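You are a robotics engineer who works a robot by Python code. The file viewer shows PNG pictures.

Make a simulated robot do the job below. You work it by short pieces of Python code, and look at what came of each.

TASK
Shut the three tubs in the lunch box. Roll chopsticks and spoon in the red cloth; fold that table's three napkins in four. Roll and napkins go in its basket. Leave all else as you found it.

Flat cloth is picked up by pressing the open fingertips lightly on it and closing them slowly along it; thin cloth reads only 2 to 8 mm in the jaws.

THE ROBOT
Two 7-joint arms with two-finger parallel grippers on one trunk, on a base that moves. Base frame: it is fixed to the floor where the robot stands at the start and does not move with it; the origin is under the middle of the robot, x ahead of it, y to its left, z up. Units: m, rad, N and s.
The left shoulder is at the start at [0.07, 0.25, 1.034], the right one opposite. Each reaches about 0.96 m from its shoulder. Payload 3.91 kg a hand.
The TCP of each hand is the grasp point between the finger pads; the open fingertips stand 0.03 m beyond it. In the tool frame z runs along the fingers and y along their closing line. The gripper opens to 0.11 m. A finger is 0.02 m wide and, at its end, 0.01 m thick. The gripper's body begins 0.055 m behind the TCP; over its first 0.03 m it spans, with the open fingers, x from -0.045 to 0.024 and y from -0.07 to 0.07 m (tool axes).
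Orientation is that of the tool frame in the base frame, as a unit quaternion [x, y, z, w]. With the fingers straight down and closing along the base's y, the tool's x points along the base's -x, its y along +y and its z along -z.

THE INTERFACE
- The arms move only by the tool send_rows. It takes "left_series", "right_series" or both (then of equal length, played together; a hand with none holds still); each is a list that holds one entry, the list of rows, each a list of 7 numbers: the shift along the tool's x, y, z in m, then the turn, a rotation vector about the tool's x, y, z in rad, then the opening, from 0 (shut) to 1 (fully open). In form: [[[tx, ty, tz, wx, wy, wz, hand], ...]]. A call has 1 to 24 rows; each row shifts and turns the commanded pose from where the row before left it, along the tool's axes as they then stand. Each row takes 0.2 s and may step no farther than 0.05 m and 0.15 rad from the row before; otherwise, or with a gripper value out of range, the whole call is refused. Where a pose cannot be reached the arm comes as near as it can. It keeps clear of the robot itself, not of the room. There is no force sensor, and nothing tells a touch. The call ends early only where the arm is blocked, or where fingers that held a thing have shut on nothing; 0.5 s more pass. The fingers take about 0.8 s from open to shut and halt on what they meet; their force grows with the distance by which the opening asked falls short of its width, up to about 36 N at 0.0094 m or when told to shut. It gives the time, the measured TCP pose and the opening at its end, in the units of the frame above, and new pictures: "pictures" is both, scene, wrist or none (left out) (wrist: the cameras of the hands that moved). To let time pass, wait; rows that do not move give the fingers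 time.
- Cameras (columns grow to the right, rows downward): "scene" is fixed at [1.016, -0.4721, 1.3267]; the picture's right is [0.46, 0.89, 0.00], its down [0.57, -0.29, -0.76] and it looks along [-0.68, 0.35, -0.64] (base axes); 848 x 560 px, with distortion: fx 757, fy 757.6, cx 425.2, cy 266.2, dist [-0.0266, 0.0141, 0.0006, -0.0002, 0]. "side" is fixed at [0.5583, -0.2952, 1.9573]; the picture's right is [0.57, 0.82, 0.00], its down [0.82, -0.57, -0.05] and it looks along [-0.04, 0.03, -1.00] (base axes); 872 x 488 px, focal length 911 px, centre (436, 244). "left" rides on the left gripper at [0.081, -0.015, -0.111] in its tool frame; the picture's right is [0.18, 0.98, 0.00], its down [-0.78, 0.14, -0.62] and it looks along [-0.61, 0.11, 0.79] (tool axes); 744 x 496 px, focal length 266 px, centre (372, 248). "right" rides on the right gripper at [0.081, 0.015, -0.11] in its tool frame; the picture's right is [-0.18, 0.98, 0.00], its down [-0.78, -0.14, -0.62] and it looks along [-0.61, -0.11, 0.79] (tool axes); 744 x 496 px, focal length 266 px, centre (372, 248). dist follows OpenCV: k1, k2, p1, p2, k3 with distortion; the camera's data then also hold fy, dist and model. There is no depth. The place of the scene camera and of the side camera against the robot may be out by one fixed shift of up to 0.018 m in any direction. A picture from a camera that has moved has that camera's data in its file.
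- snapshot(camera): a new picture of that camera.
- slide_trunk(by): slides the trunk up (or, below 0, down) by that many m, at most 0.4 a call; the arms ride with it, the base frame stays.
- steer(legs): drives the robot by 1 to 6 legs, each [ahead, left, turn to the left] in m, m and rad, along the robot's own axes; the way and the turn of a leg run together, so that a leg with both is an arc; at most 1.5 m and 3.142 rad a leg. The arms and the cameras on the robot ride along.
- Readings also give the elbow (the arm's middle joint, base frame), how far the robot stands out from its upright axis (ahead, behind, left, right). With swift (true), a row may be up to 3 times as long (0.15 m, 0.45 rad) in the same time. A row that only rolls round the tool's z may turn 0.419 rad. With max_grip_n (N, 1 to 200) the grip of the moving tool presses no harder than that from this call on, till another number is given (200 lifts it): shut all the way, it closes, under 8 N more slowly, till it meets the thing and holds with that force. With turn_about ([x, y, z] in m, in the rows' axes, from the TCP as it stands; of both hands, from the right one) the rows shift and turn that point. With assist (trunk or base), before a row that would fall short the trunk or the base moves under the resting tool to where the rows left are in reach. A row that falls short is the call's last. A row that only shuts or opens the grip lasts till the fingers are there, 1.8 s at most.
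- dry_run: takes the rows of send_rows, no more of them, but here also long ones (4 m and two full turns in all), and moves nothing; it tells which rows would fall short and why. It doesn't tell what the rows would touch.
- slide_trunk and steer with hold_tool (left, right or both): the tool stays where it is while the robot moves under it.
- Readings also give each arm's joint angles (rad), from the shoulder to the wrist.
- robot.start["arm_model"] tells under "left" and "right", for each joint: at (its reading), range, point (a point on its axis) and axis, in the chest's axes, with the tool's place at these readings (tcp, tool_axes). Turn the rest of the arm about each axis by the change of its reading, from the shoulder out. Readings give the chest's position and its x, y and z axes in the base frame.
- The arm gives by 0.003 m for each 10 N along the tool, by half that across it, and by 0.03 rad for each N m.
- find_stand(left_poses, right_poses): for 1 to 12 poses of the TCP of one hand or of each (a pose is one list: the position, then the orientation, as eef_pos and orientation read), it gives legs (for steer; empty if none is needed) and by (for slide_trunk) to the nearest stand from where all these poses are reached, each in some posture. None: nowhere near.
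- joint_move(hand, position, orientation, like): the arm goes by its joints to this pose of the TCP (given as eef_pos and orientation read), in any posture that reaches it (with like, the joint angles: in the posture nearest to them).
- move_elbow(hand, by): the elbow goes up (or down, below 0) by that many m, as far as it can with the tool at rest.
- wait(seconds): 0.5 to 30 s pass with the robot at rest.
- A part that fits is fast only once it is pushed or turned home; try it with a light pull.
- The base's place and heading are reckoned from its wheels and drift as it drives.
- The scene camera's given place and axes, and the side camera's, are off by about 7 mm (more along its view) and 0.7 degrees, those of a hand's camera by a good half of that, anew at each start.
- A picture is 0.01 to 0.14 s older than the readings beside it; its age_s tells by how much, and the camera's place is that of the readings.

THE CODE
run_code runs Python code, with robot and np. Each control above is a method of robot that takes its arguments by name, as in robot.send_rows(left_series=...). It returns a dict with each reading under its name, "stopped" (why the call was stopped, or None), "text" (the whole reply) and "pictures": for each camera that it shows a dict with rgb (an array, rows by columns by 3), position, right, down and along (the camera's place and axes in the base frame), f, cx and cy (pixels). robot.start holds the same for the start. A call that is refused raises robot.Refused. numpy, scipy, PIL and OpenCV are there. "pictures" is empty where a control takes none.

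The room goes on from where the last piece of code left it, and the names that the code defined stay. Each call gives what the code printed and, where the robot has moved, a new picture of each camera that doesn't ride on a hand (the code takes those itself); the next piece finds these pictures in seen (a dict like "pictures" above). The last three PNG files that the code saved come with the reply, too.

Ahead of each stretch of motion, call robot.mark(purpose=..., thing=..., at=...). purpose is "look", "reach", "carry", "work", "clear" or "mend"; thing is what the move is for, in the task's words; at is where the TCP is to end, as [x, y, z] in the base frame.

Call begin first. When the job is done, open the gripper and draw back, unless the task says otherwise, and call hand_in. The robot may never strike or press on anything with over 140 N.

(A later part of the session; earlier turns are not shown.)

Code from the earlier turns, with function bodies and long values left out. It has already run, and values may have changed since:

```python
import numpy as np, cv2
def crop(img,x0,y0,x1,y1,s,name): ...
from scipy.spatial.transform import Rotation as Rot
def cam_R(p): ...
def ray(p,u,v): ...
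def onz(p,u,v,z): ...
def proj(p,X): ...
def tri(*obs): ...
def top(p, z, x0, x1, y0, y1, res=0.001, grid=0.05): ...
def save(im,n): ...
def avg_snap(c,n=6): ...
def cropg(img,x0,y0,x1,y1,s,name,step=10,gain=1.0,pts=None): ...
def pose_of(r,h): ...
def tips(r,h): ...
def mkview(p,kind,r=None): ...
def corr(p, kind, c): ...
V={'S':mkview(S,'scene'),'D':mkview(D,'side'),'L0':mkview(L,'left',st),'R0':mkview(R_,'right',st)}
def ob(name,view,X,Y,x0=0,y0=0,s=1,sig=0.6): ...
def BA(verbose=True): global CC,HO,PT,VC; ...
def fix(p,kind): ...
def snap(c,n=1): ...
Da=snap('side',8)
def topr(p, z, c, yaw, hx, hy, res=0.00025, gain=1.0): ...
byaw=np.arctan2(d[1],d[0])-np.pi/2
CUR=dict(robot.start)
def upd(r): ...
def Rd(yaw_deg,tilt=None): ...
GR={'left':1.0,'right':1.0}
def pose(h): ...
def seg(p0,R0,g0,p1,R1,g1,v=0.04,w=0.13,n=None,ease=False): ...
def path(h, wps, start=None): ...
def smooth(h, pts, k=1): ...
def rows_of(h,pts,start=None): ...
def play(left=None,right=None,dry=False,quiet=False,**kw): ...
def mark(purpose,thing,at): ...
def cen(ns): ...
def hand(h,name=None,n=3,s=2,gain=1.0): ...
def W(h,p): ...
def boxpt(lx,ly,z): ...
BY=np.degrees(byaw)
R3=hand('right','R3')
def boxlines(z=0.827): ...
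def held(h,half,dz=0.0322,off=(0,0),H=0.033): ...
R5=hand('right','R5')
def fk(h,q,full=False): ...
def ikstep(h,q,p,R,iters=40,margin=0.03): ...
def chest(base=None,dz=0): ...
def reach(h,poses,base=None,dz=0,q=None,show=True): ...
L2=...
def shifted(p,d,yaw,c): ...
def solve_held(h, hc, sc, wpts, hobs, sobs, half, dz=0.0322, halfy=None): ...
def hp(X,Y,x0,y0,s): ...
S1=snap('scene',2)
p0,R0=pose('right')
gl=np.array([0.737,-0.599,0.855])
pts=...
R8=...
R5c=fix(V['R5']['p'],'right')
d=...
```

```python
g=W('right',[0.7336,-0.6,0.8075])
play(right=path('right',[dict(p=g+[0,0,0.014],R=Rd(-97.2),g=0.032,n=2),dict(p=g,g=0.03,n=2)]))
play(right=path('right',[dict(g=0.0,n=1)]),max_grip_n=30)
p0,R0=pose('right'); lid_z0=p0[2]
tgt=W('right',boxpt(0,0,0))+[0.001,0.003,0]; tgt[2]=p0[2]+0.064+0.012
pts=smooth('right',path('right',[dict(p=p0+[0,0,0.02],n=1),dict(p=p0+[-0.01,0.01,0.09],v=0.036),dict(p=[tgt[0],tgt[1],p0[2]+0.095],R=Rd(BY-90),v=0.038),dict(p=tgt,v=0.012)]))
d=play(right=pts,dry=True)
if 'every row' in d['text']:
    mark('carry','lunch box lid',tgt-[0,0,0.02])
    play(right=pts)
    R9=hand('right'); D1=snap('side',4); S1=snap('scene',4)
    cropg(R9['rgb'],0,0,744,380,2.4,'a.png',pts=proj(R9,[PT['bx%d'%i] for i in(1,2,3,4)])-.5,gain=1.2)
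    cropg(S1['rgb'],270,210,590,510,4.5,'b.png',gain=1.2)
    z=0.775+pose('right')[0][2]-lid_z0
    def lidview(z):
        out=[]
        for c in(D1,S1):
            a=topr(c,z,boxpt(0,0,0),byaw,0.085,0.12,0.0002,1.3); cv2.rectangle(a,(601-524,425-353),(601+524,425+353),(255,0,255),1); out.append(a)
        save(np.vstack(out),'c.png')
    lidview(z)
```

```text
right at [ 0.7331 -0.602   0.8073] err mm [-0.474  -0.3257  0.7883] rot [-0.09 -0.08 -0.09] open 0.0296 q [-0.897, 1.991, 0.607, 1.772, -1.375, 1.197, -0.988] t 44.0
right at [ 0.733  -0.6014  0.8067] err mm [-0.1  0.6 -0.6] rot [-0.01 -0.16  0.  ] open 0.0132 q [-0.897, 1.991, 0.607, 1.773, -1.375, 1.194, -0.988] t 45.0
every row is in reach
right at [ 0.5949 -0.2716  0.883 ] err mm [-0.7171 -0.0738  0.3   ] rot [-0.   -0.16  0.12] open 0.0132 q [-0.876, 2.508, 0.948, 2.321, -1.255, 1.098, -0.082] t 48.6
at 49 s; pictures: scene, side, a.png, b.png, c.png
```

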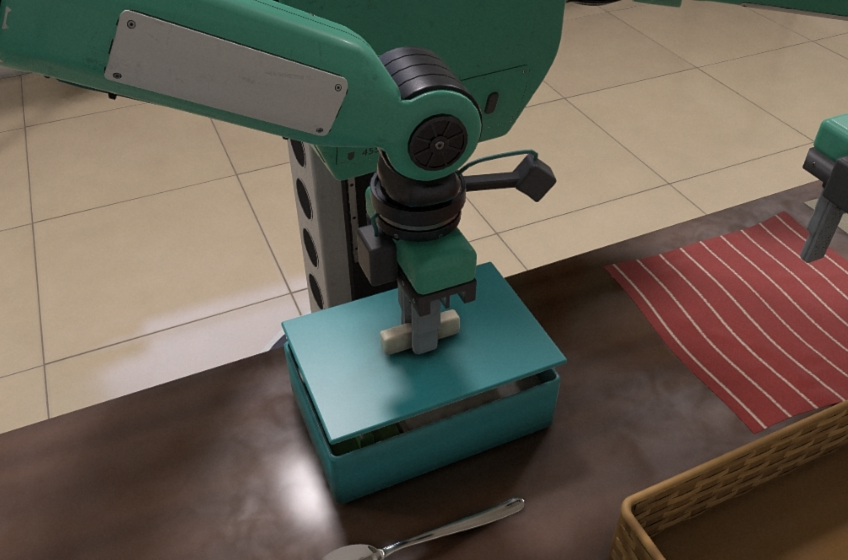

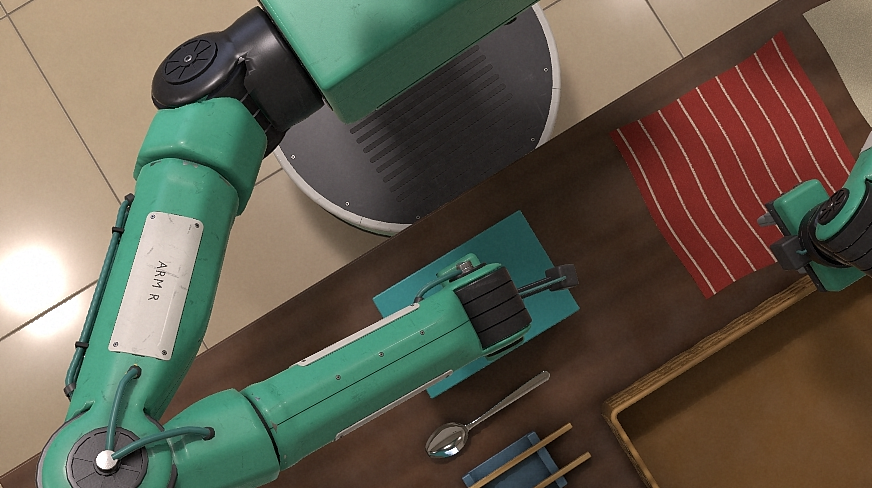

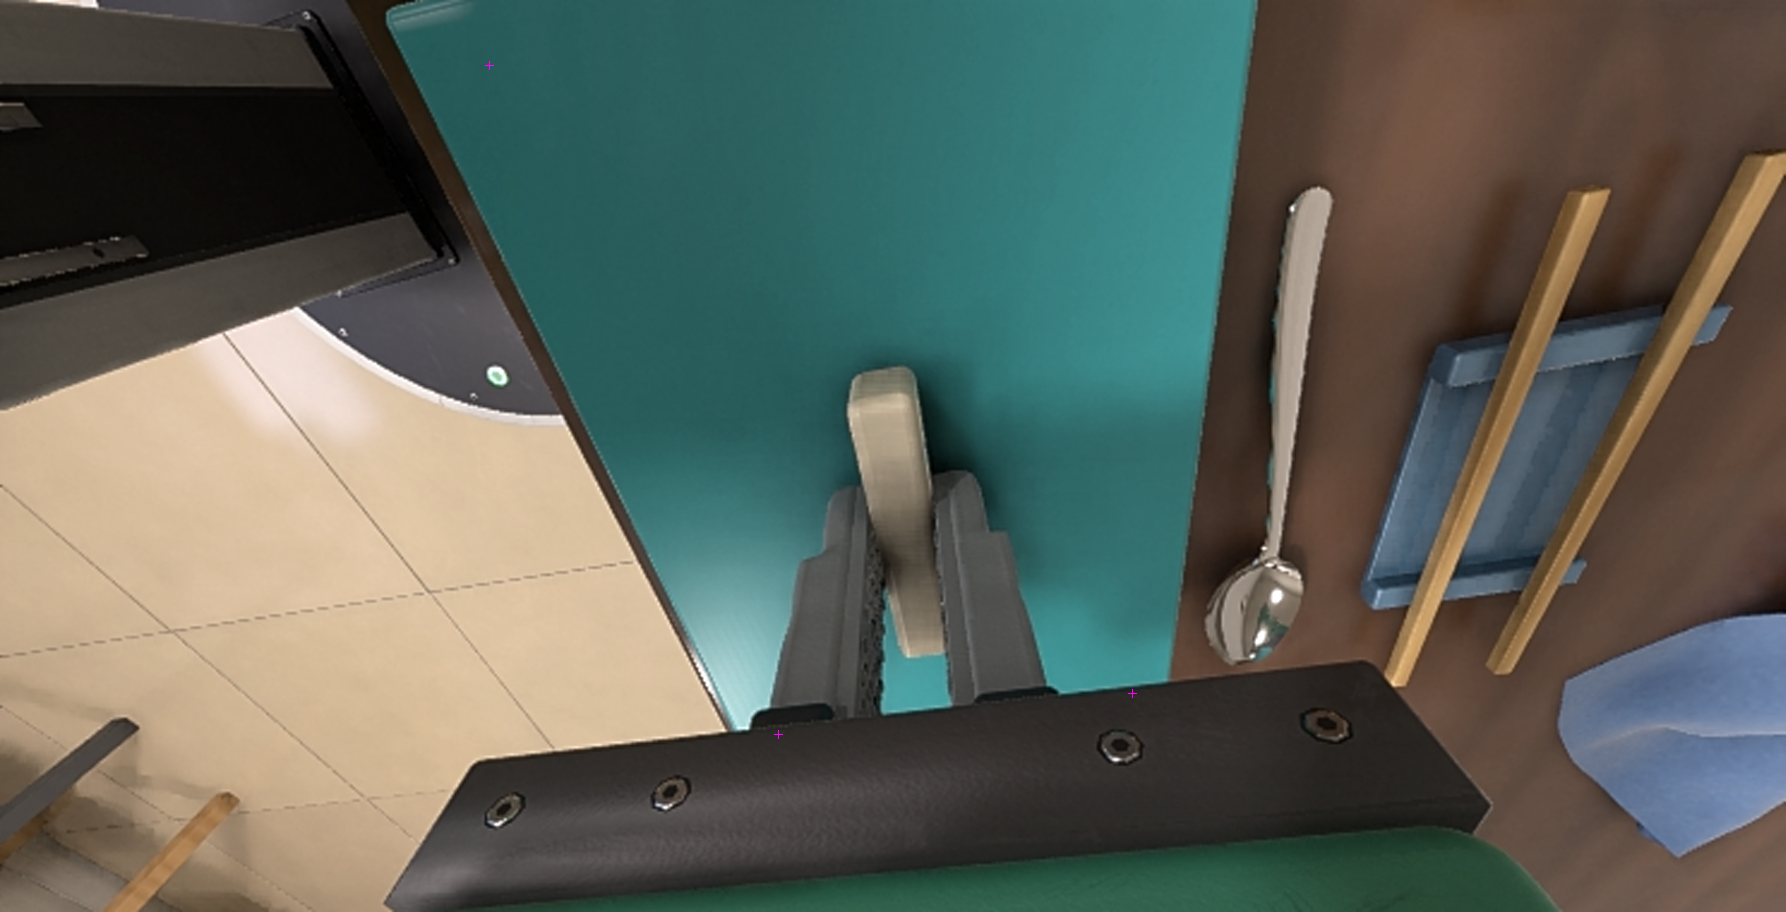

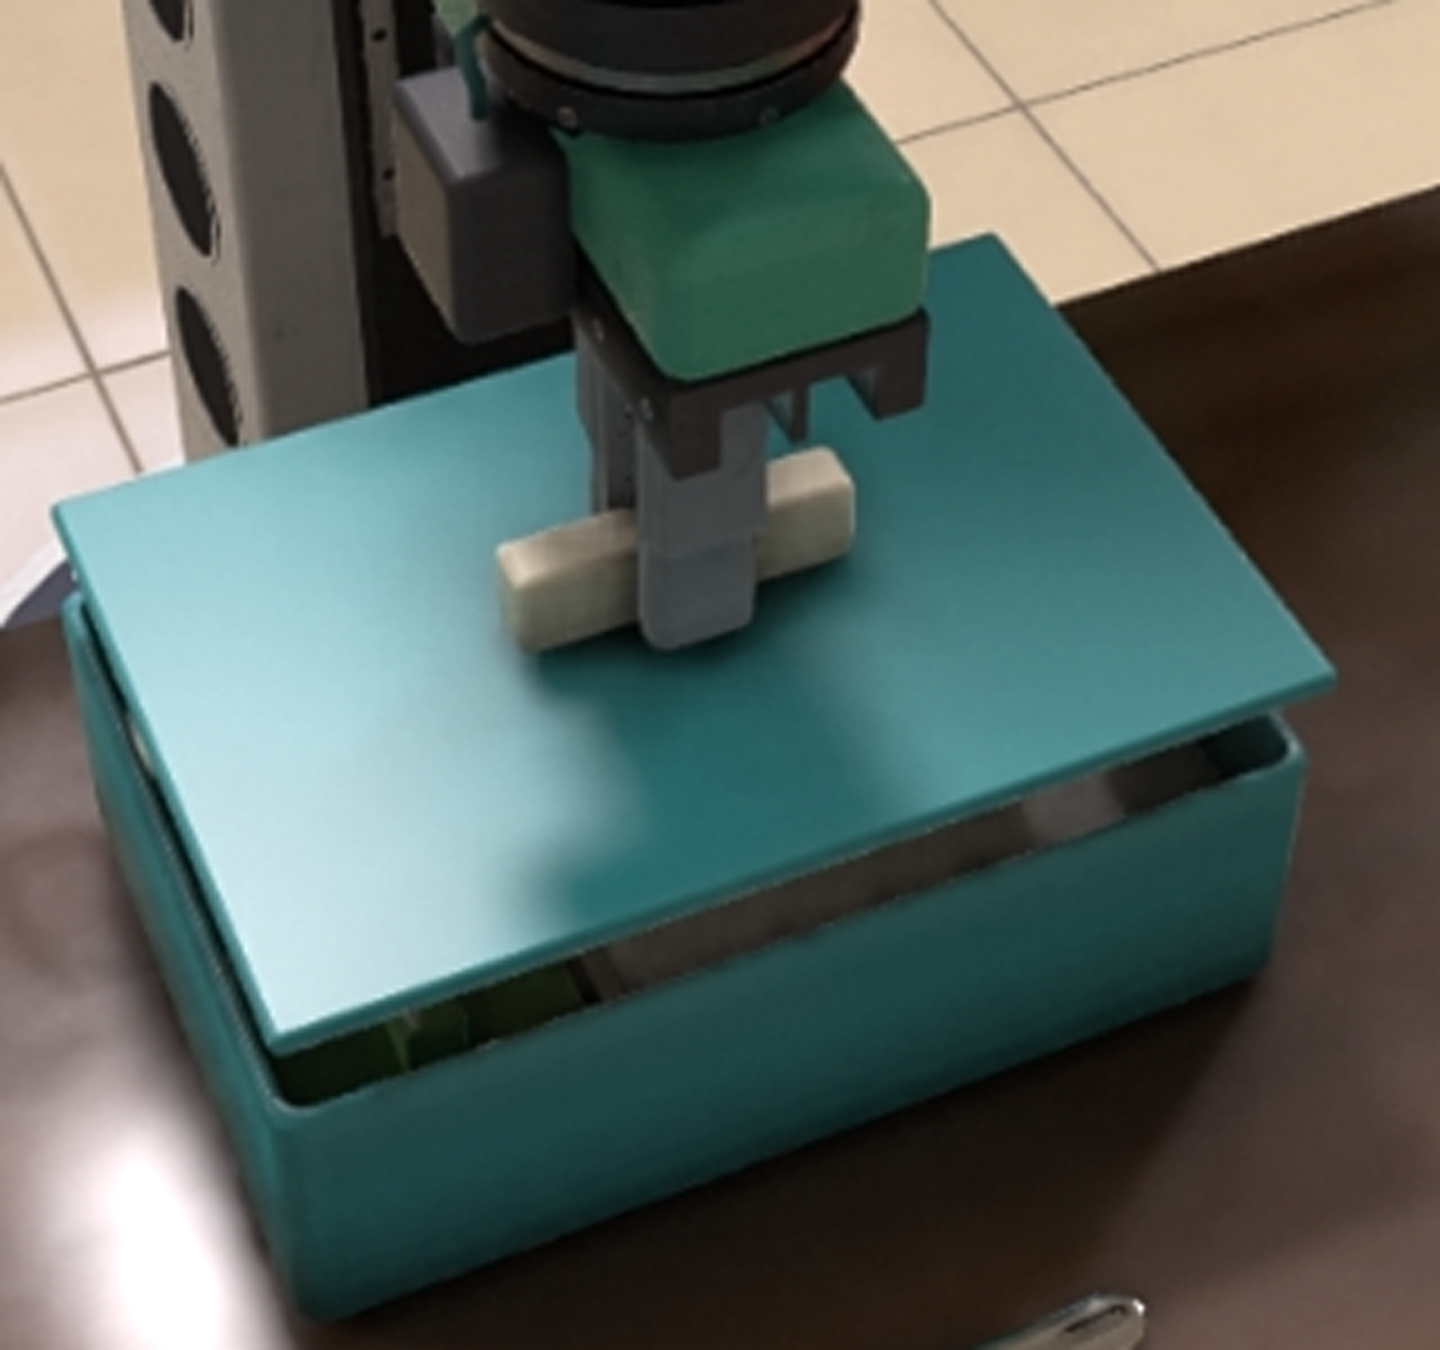

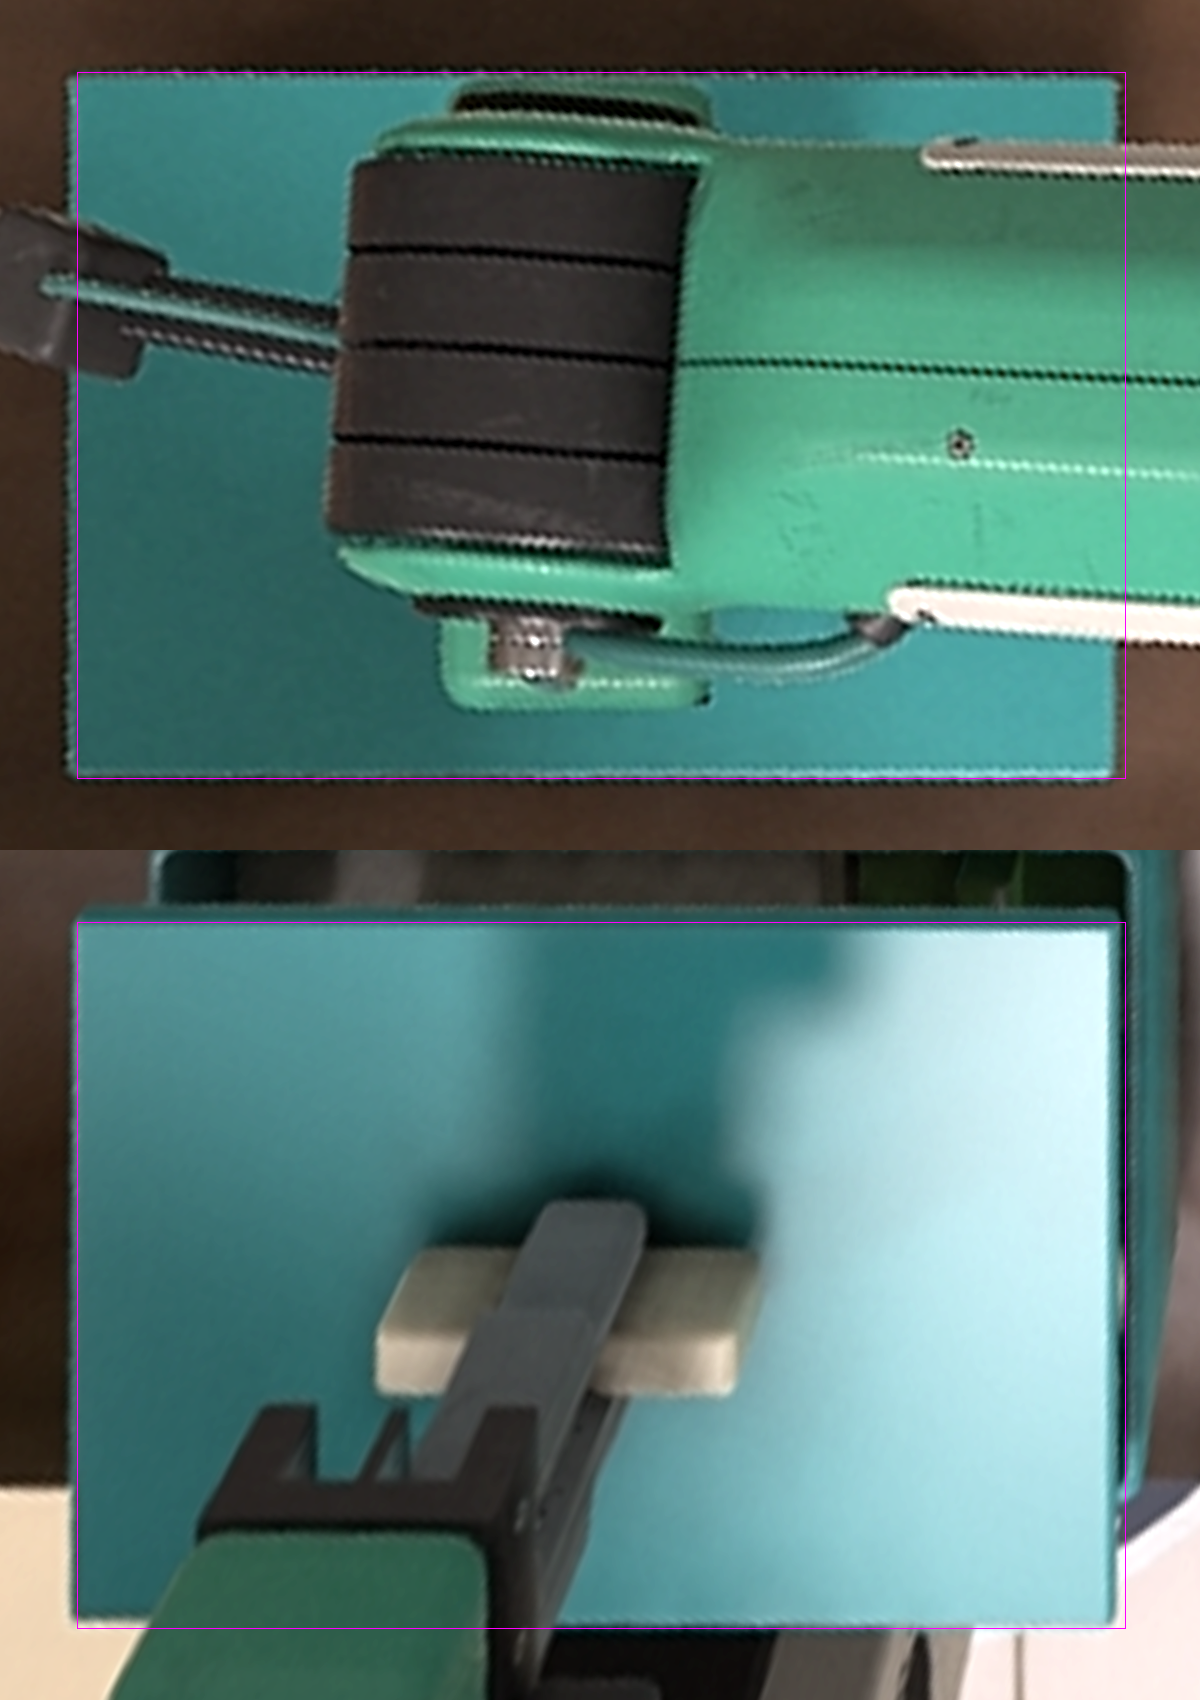

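```python
p0,R0=pose('right')
q=p0+boxpt(0,-0.0015,0)-boxpt(0,0,0)
play(right=path('right',[dict(p=q-[0,0,0.005],n=1),dict(p=q-[0,0,0.0225],v=0.005)]))
D1=snap('side',4); S1=snap('scene',4)
cropg(S1['rgb'],270,240,590,510,4.5,'b.png',gain=1.3)
z=0.775+pose('right')[0][2]-lid_z0; print(z); lidview(z)
```

```text
right at [ 0.595  -0.2724  0.8632] err mm [0.1837 0.6977 2.7   ] rot [ 0.16 -0.17  0.  ] open 0.0132 q [-0.906, 2.522, 0.913, 2.33, -1.316, 1.056, -0.054] t 49.9
0.8314999999999999
at 50 s; pictures: scene, side, b.png, c.png
```

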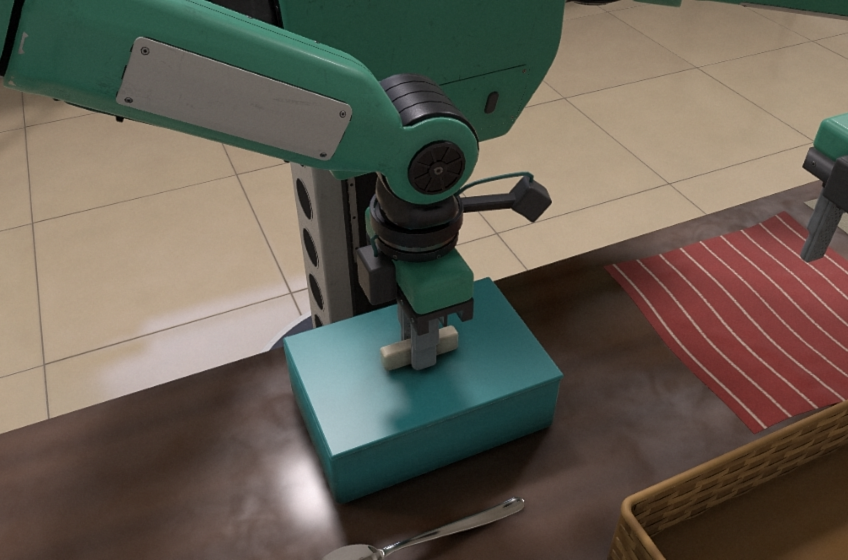

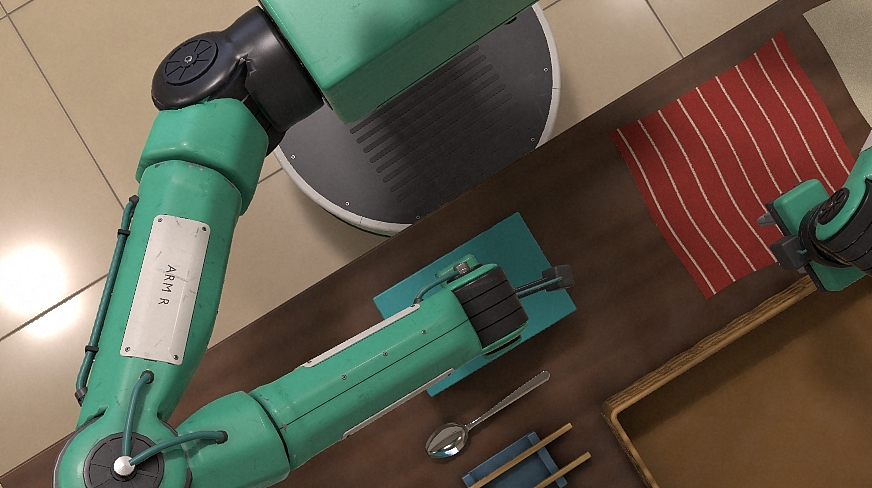

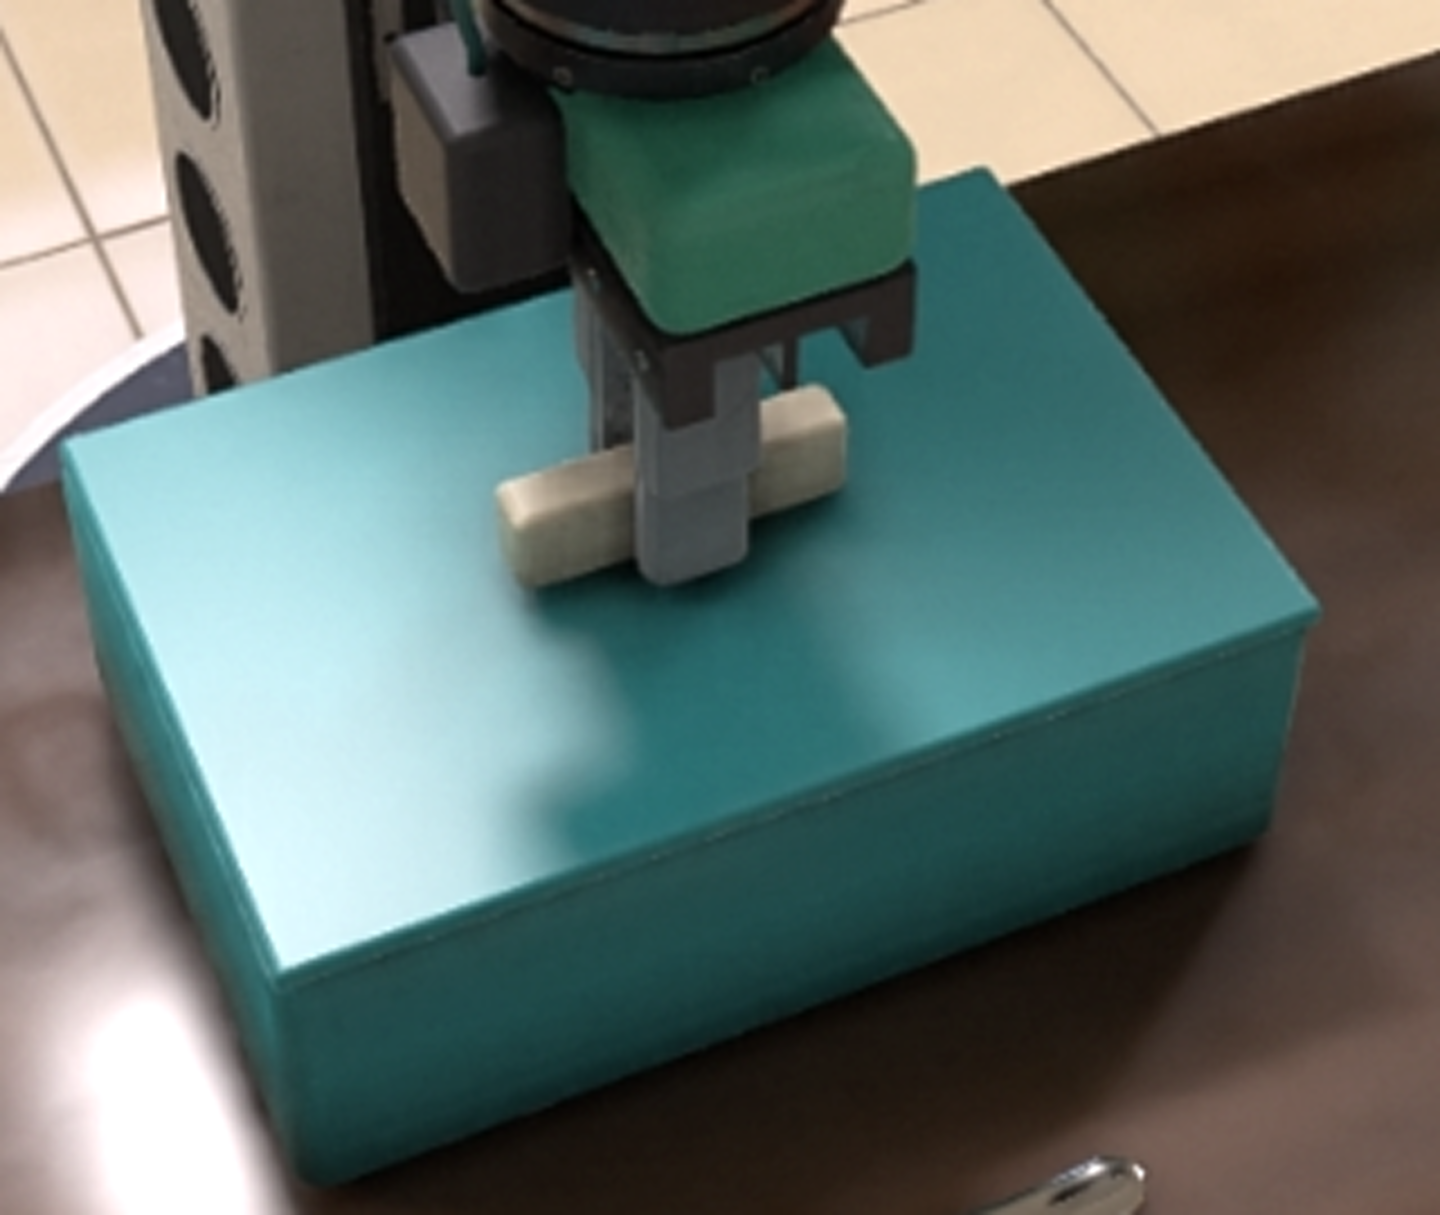

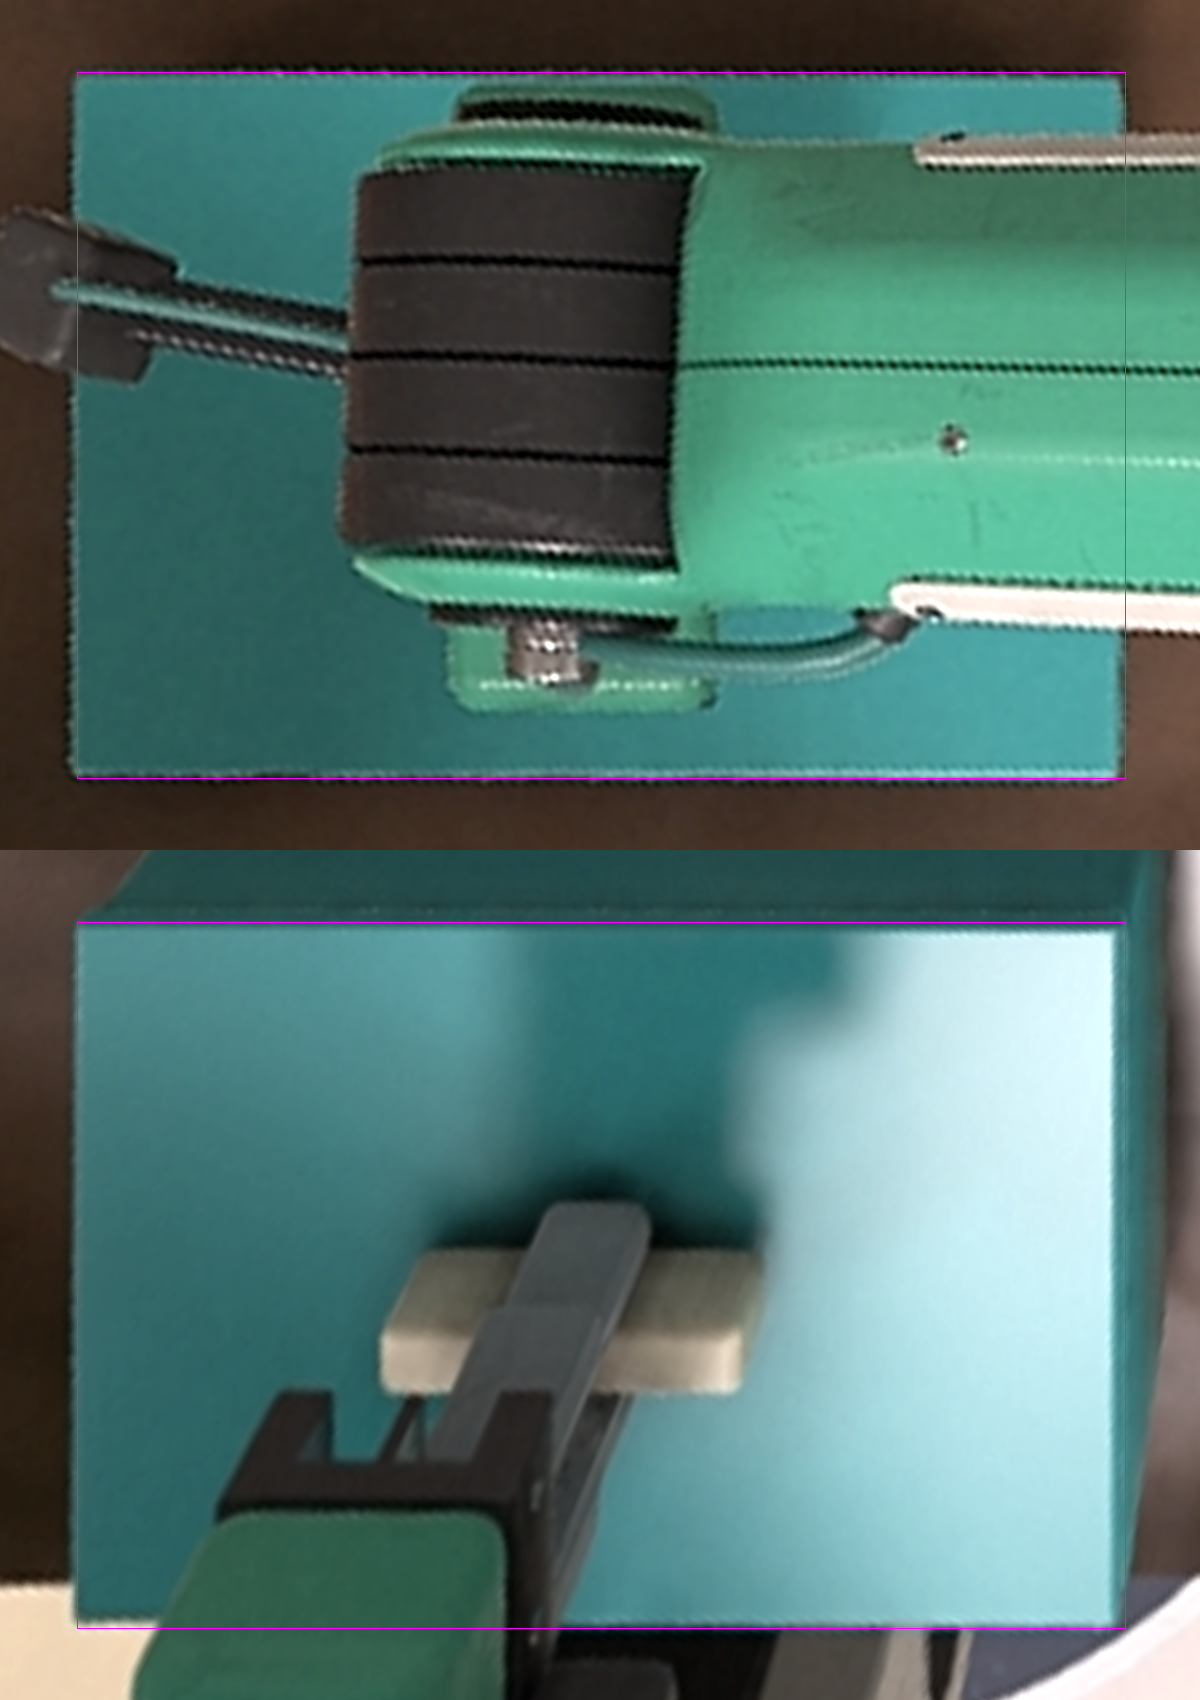

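```python
Sb=S1
p0,R0=pose('right'); zseat=p0[2]
mark('work','lunch box lid',p0)
play(right=path('right',[dict(p=p0-[0,0,0.012],n=4)]))
S1=snap('scene',4)
a=cropg(Sb['rgb'],470,340,580,440,7,None,gain=1.5); b=cropg(S1['rgb'],470,340,580,440,7,None,gain=1.5)
c=cropg(Sb['rgb'],300,410,410,510,7,None,gain=1.5); d=cropg(S1['rgb'],300,410,410,510,7,None,gain=1.5)
save(np.vstack([np.hstack([a,b]),np.hstack([c,d])]),'a.png')
```

```text
right at [ 0.5951 -0.2722  0.8619] err mm [ 0.1  0.2 10.7] rot [-0.33 -0.32  0.08] open 0.0136 q [-0.909, 2.527, 0.908, 2.325, -1.321, 1.052, -0.054] t 51.1
at 51 s; pictures: scene, side, a.png
```

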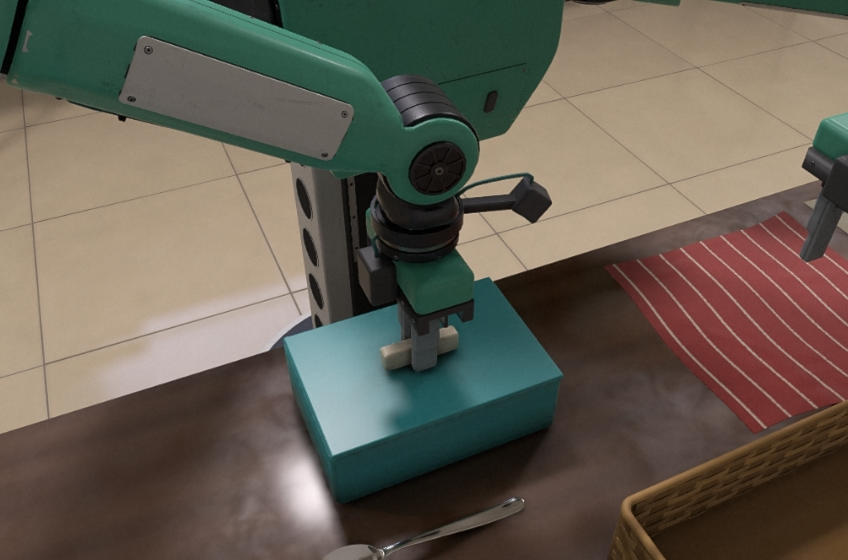

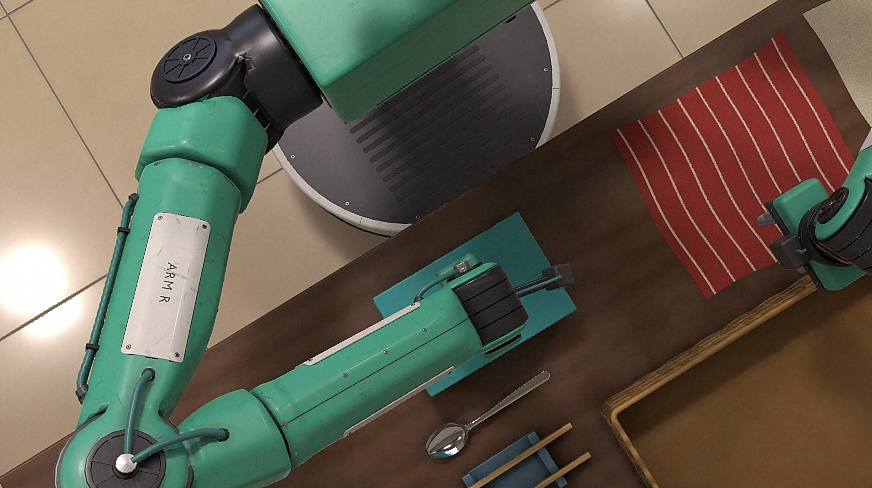

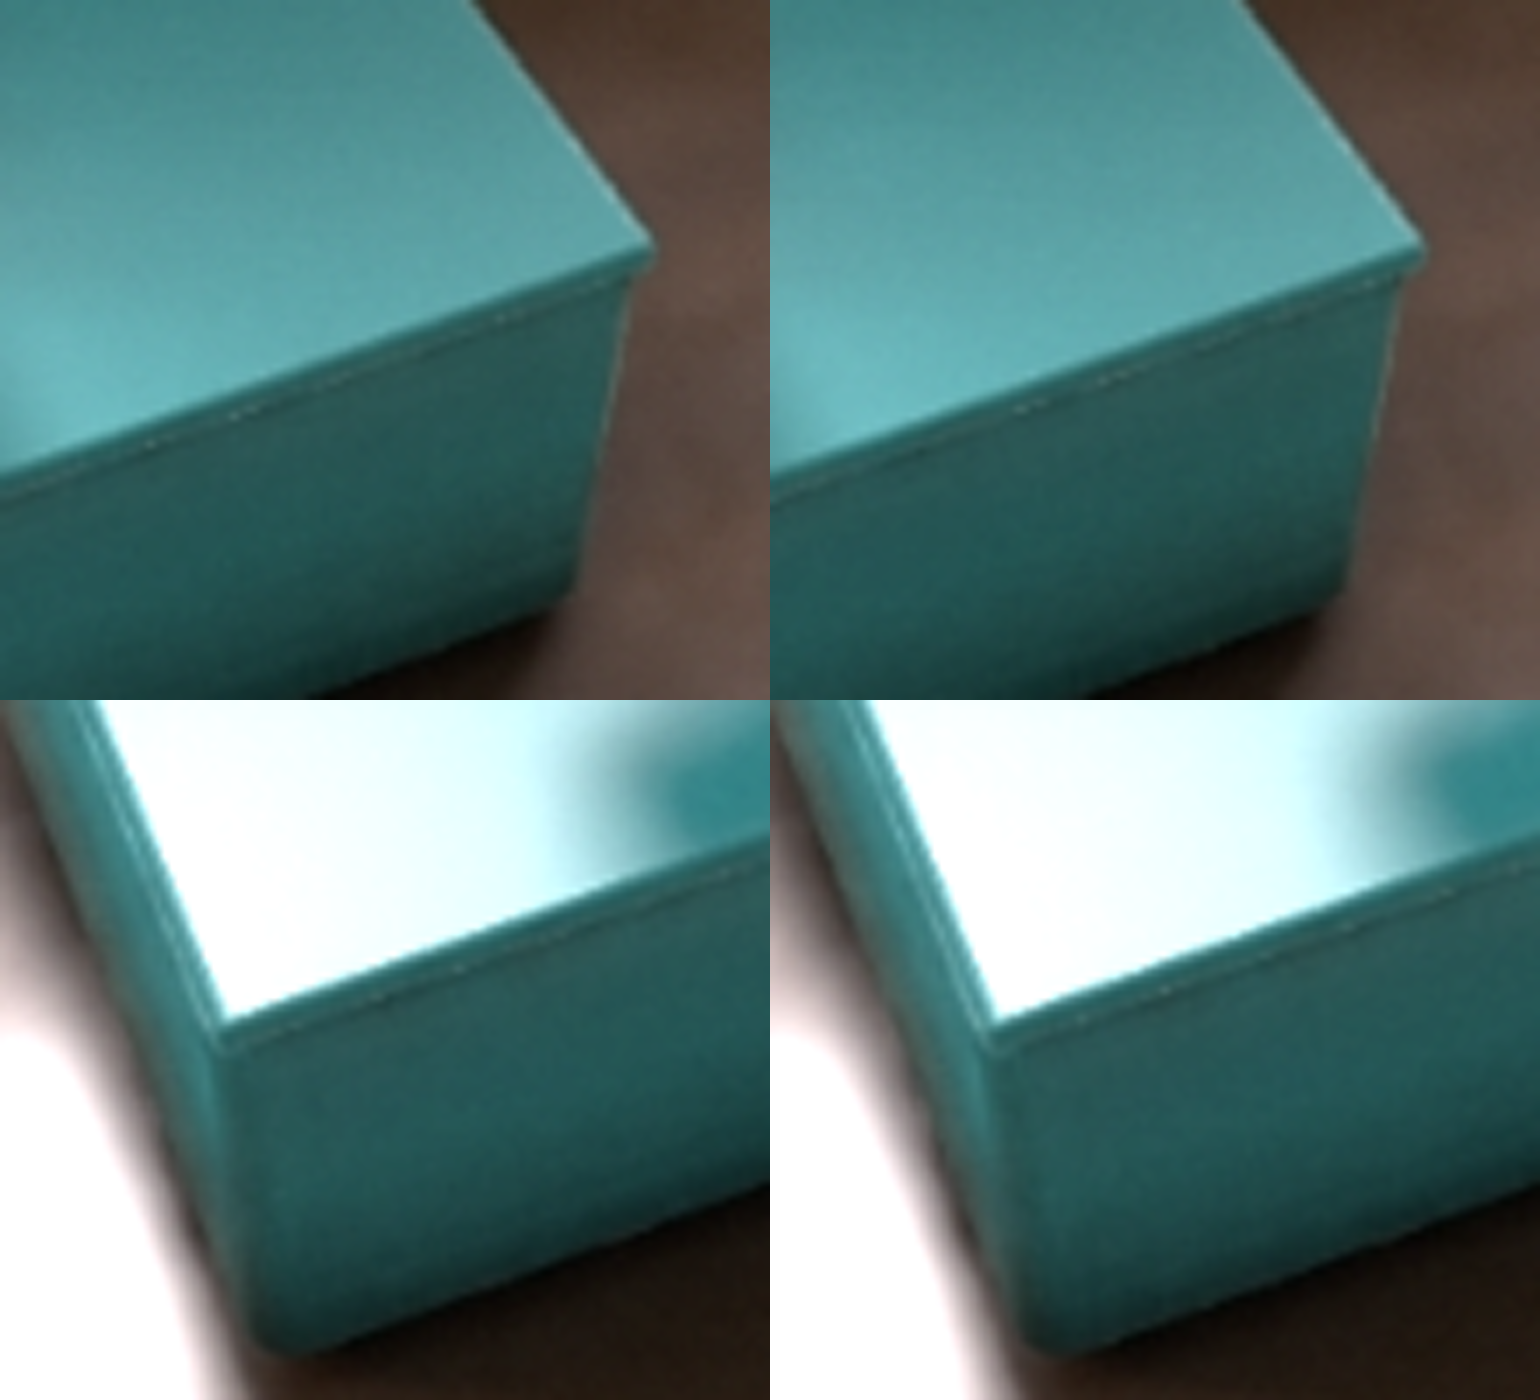

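```python
p0,R0=pose('right')
play(right=path('right',[dict(p=[p0[0],p0[1],zseat+0.003],n=3)]))
S2=snap('scene',4)
a=cropg(Sb['rgb'],470,340,580,440,7,None,gain=1.5); b=cropg(S2['rgb'],470,340,580,440,7,None,gain=1.5)
save(np.hstack([a,b]),'a.png')
```

```text
right at [ 0.5951 -0.2722  0.8615] err mm [ 0.   0.  -4.7] rot [ 0.    0.16 -0.  ] open 0.0132 q [-0.908, 2.529, 0.908, 2.327, -1.319, 1.052, -0.054] t 51.9
at 52 s; pictures: scene, side, a.png
```

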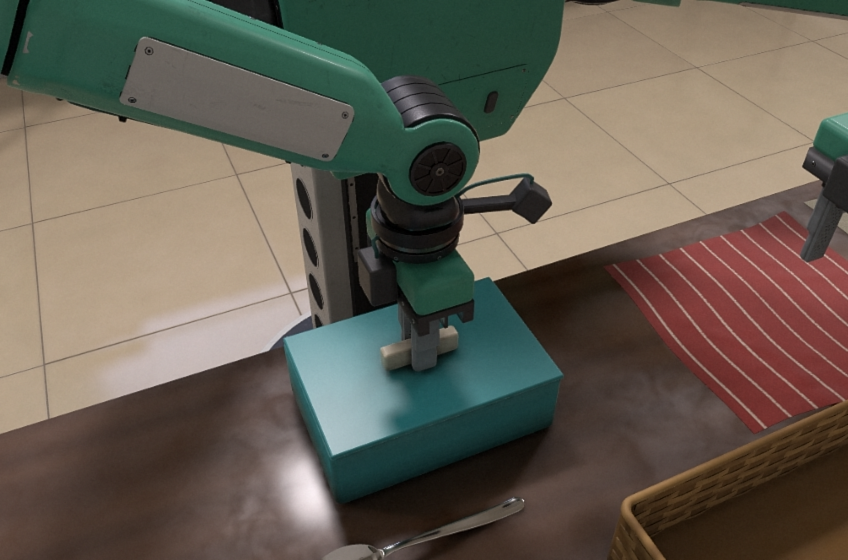

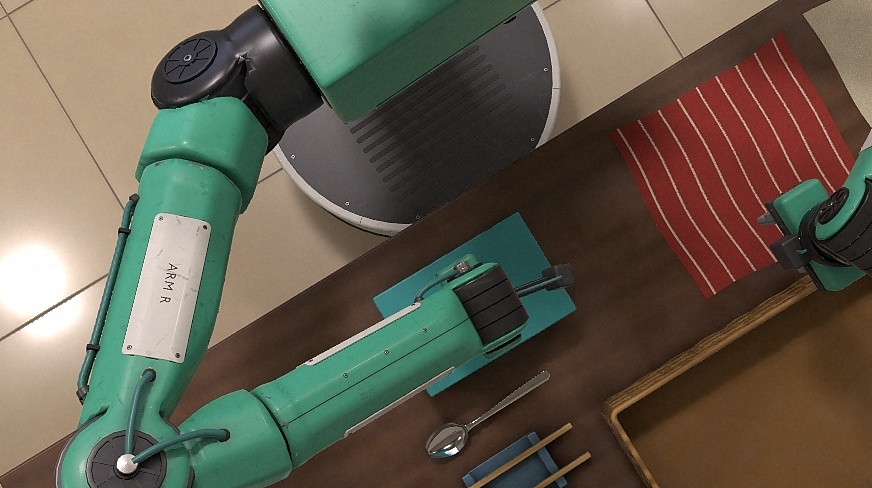

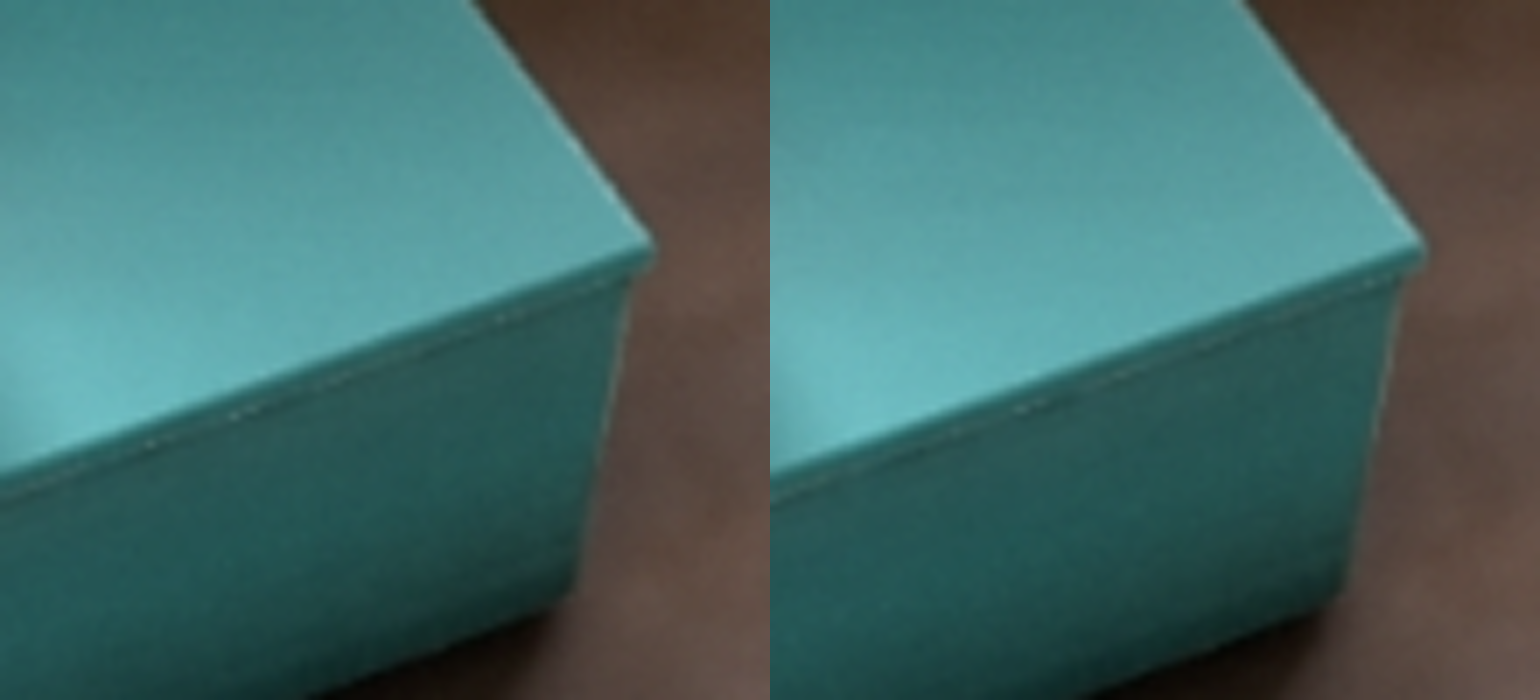

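```python
CMD={h:pose(h) for h in('left','right')}
CMD['right']=(np.array([*pose('right')[0][:2],0.8528]),Rd(BY-90))
def meas(h): return pose_of(CUR,h)
def sync(h): CMD[h]=meas(h)
def pose(h): return CMD[h][0].copy(),CMD[h][1].copy()
def play(left=None,right=None,dry=False,quiet=False,**kw):
    T={h:list(t) for h,t in(('left',left),('right',right)) if t}
    n=max(len(t) for t in T.values())
    for h in T: T[h]+=[T[h][-1]]*(n-len(T[h]))
    if dry:
        idx=np.unique(np.linspace(0,n-1,min(n,24)).round().astype(int))
        r=robot.dry_run(**{h+'_series':[rows_of(h,[T[h][i] for i in idx])] for h in T})
        ok='every row is in reach' in r['text']
        if not ok or not quiet: print(r['text'])
        return ok
    nc=int(np.ceil(n/24)); m=int(np.ceil(n/nc))
    for i in range(0,n,m):
        a={h+'_series':[rows_of(h,T[h][i:i+m])] for h in T}
        r=upd(robot.send_rows(**a,**kw))
        for h in T:
            GR[h]=a[h+'_series'][0][-1][6]; e=T[h][min(n,i+m)-1]; CMD[h]=(np.array(e[0]),e[1])
        if r['stopped']:
            print('STOPPED',r['stopped'],r['text'])
            for h in T: sync(h)
            break
    if not quiet:
        for h in T:
            p,R=meas(h); print(h,'at',p,'err mm',((p-T[h][-1][0])*1000).round(1),'rot',np.degrees(Rot.from_matrix(R@T[h][-1][1].T).as_rotvec()).round(1),'open',CUR[h+'_opening'],'q',np.round(CUR[h+'_joint angles'],2),'t',CUR['clock'])
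    return r
def go(left=None,right=None,**kw):
    if play(left=left,right=right,dry=True,quiet=True): return play(left=left,right=right,**kw)
    raise RuntimeError('not in reach; nothing moved')
p0,R0=pose('right')
play(right=path('right',[dict(p=[p0[0],p0[1],0.8655],n=4)]))
S2=snap('scene',4)
a=cropg(Sb['rgb'],470,340,580,440,7,None,gain=1.5); b=cropg(S2['rgb'],470,340,580,440,7,None,gain=1.5)
save(np.hstack([a,b]),'a.png')
```

```text
right at [ 0.5953 -0.2734  0.8646] err mm [ 0.2 -1.2 -0.9] rot [-0.  -0.2  0.1] open 0.0132 q [-0.9   2.52  0.91  2.33 -1.3   1.06 -0.06] t 53.8
at 54 s; pictures: scene, side, a.png
```

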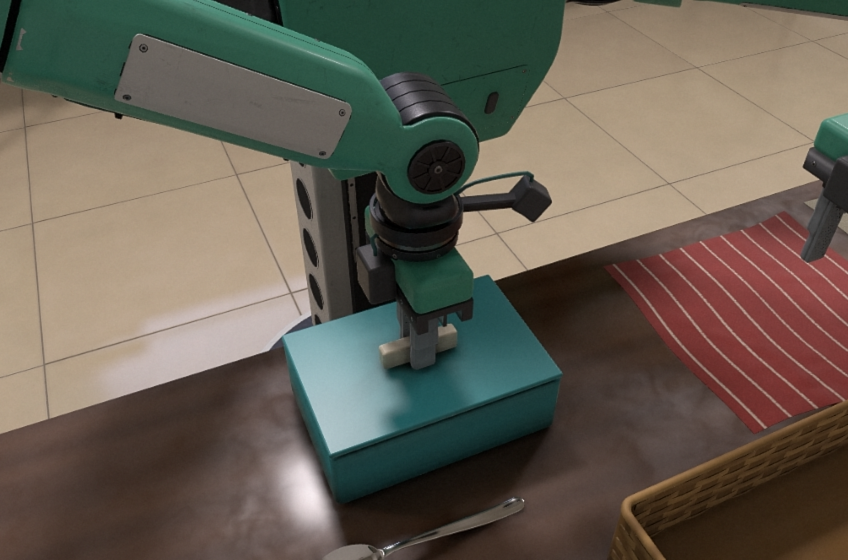

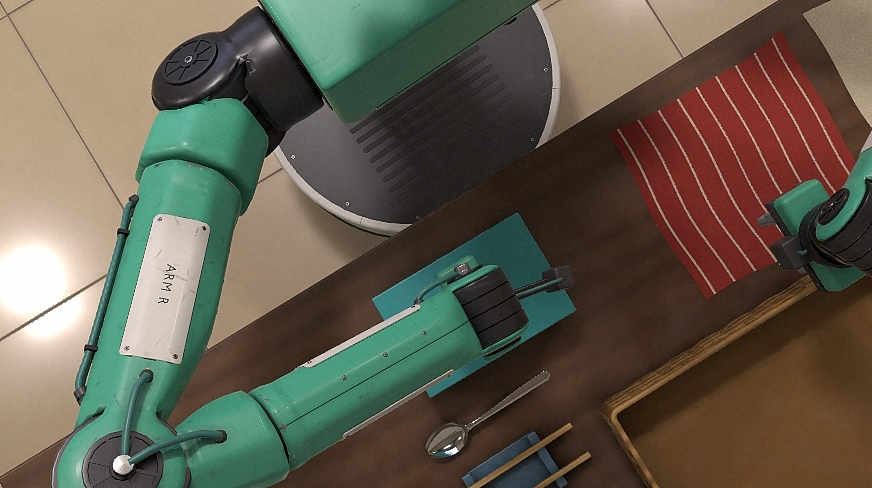

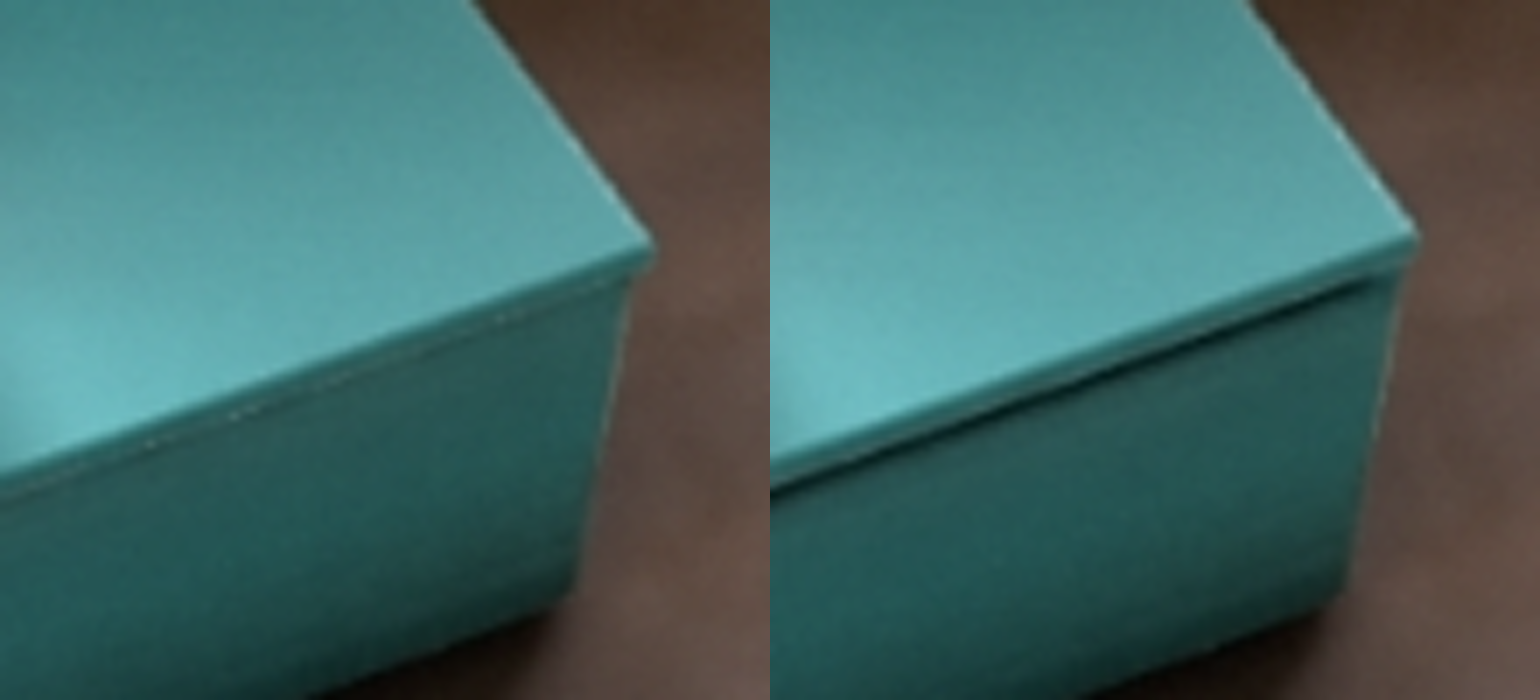

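```python
p0,R0=pose('right')
mark('work','lunch box lid',[p0[0],p0[1],0.862])
xy=np.array([p0[0],p0[1]+0.0003])
play(right=path('right',[dict(p=[*xy,0.881],n=2),dict(n=1),dict(p=[*xy,0.862],n=4),dict(p=[*xy,0.8455],n=4)]))
play(right=path('right',[dict(p=[*xy,0.8605],n=3)]))
S2=snap('scene',4)
a=cropg(Sb['rgb'],470,340,580,440,7,None,gain=1.5); b=cropg(S2['rgb'],470,340,580,440,7,None,gain=1.5)
save(np.hstack([a,b]),'a.png')
R10=hand('right')
# chopsticks and spoon
Da2=snap('side',6)
cropg(Da2['rgb'],410,350,620,488,7,'b.png',gain=1.3)
cropg(R10['rgb'],450,0,744,380,4,'c.png',gain=1.2)
```

```text
right at [ 0.595  -0.2734  0.8611] err mm [-0.1 -1.5 15.6] rot [-0.  -0.6  0.1] open 0.0136 q [-0.91  2.53  0.9   2.33 -1.32  1.05 -0.06] t 56.2
right at [ 0.595  -0.2734  0.8612] err mm [-0.1 -1.5  0.7] rot [-0.  -0.5  0.1] open 0.0136 q [-0.9   2.52  0.9   2.33 -1.32  1.05 -0.05] t 57.1
at 57 s; pictures: scene, side, a.png, b.png, c.png
```

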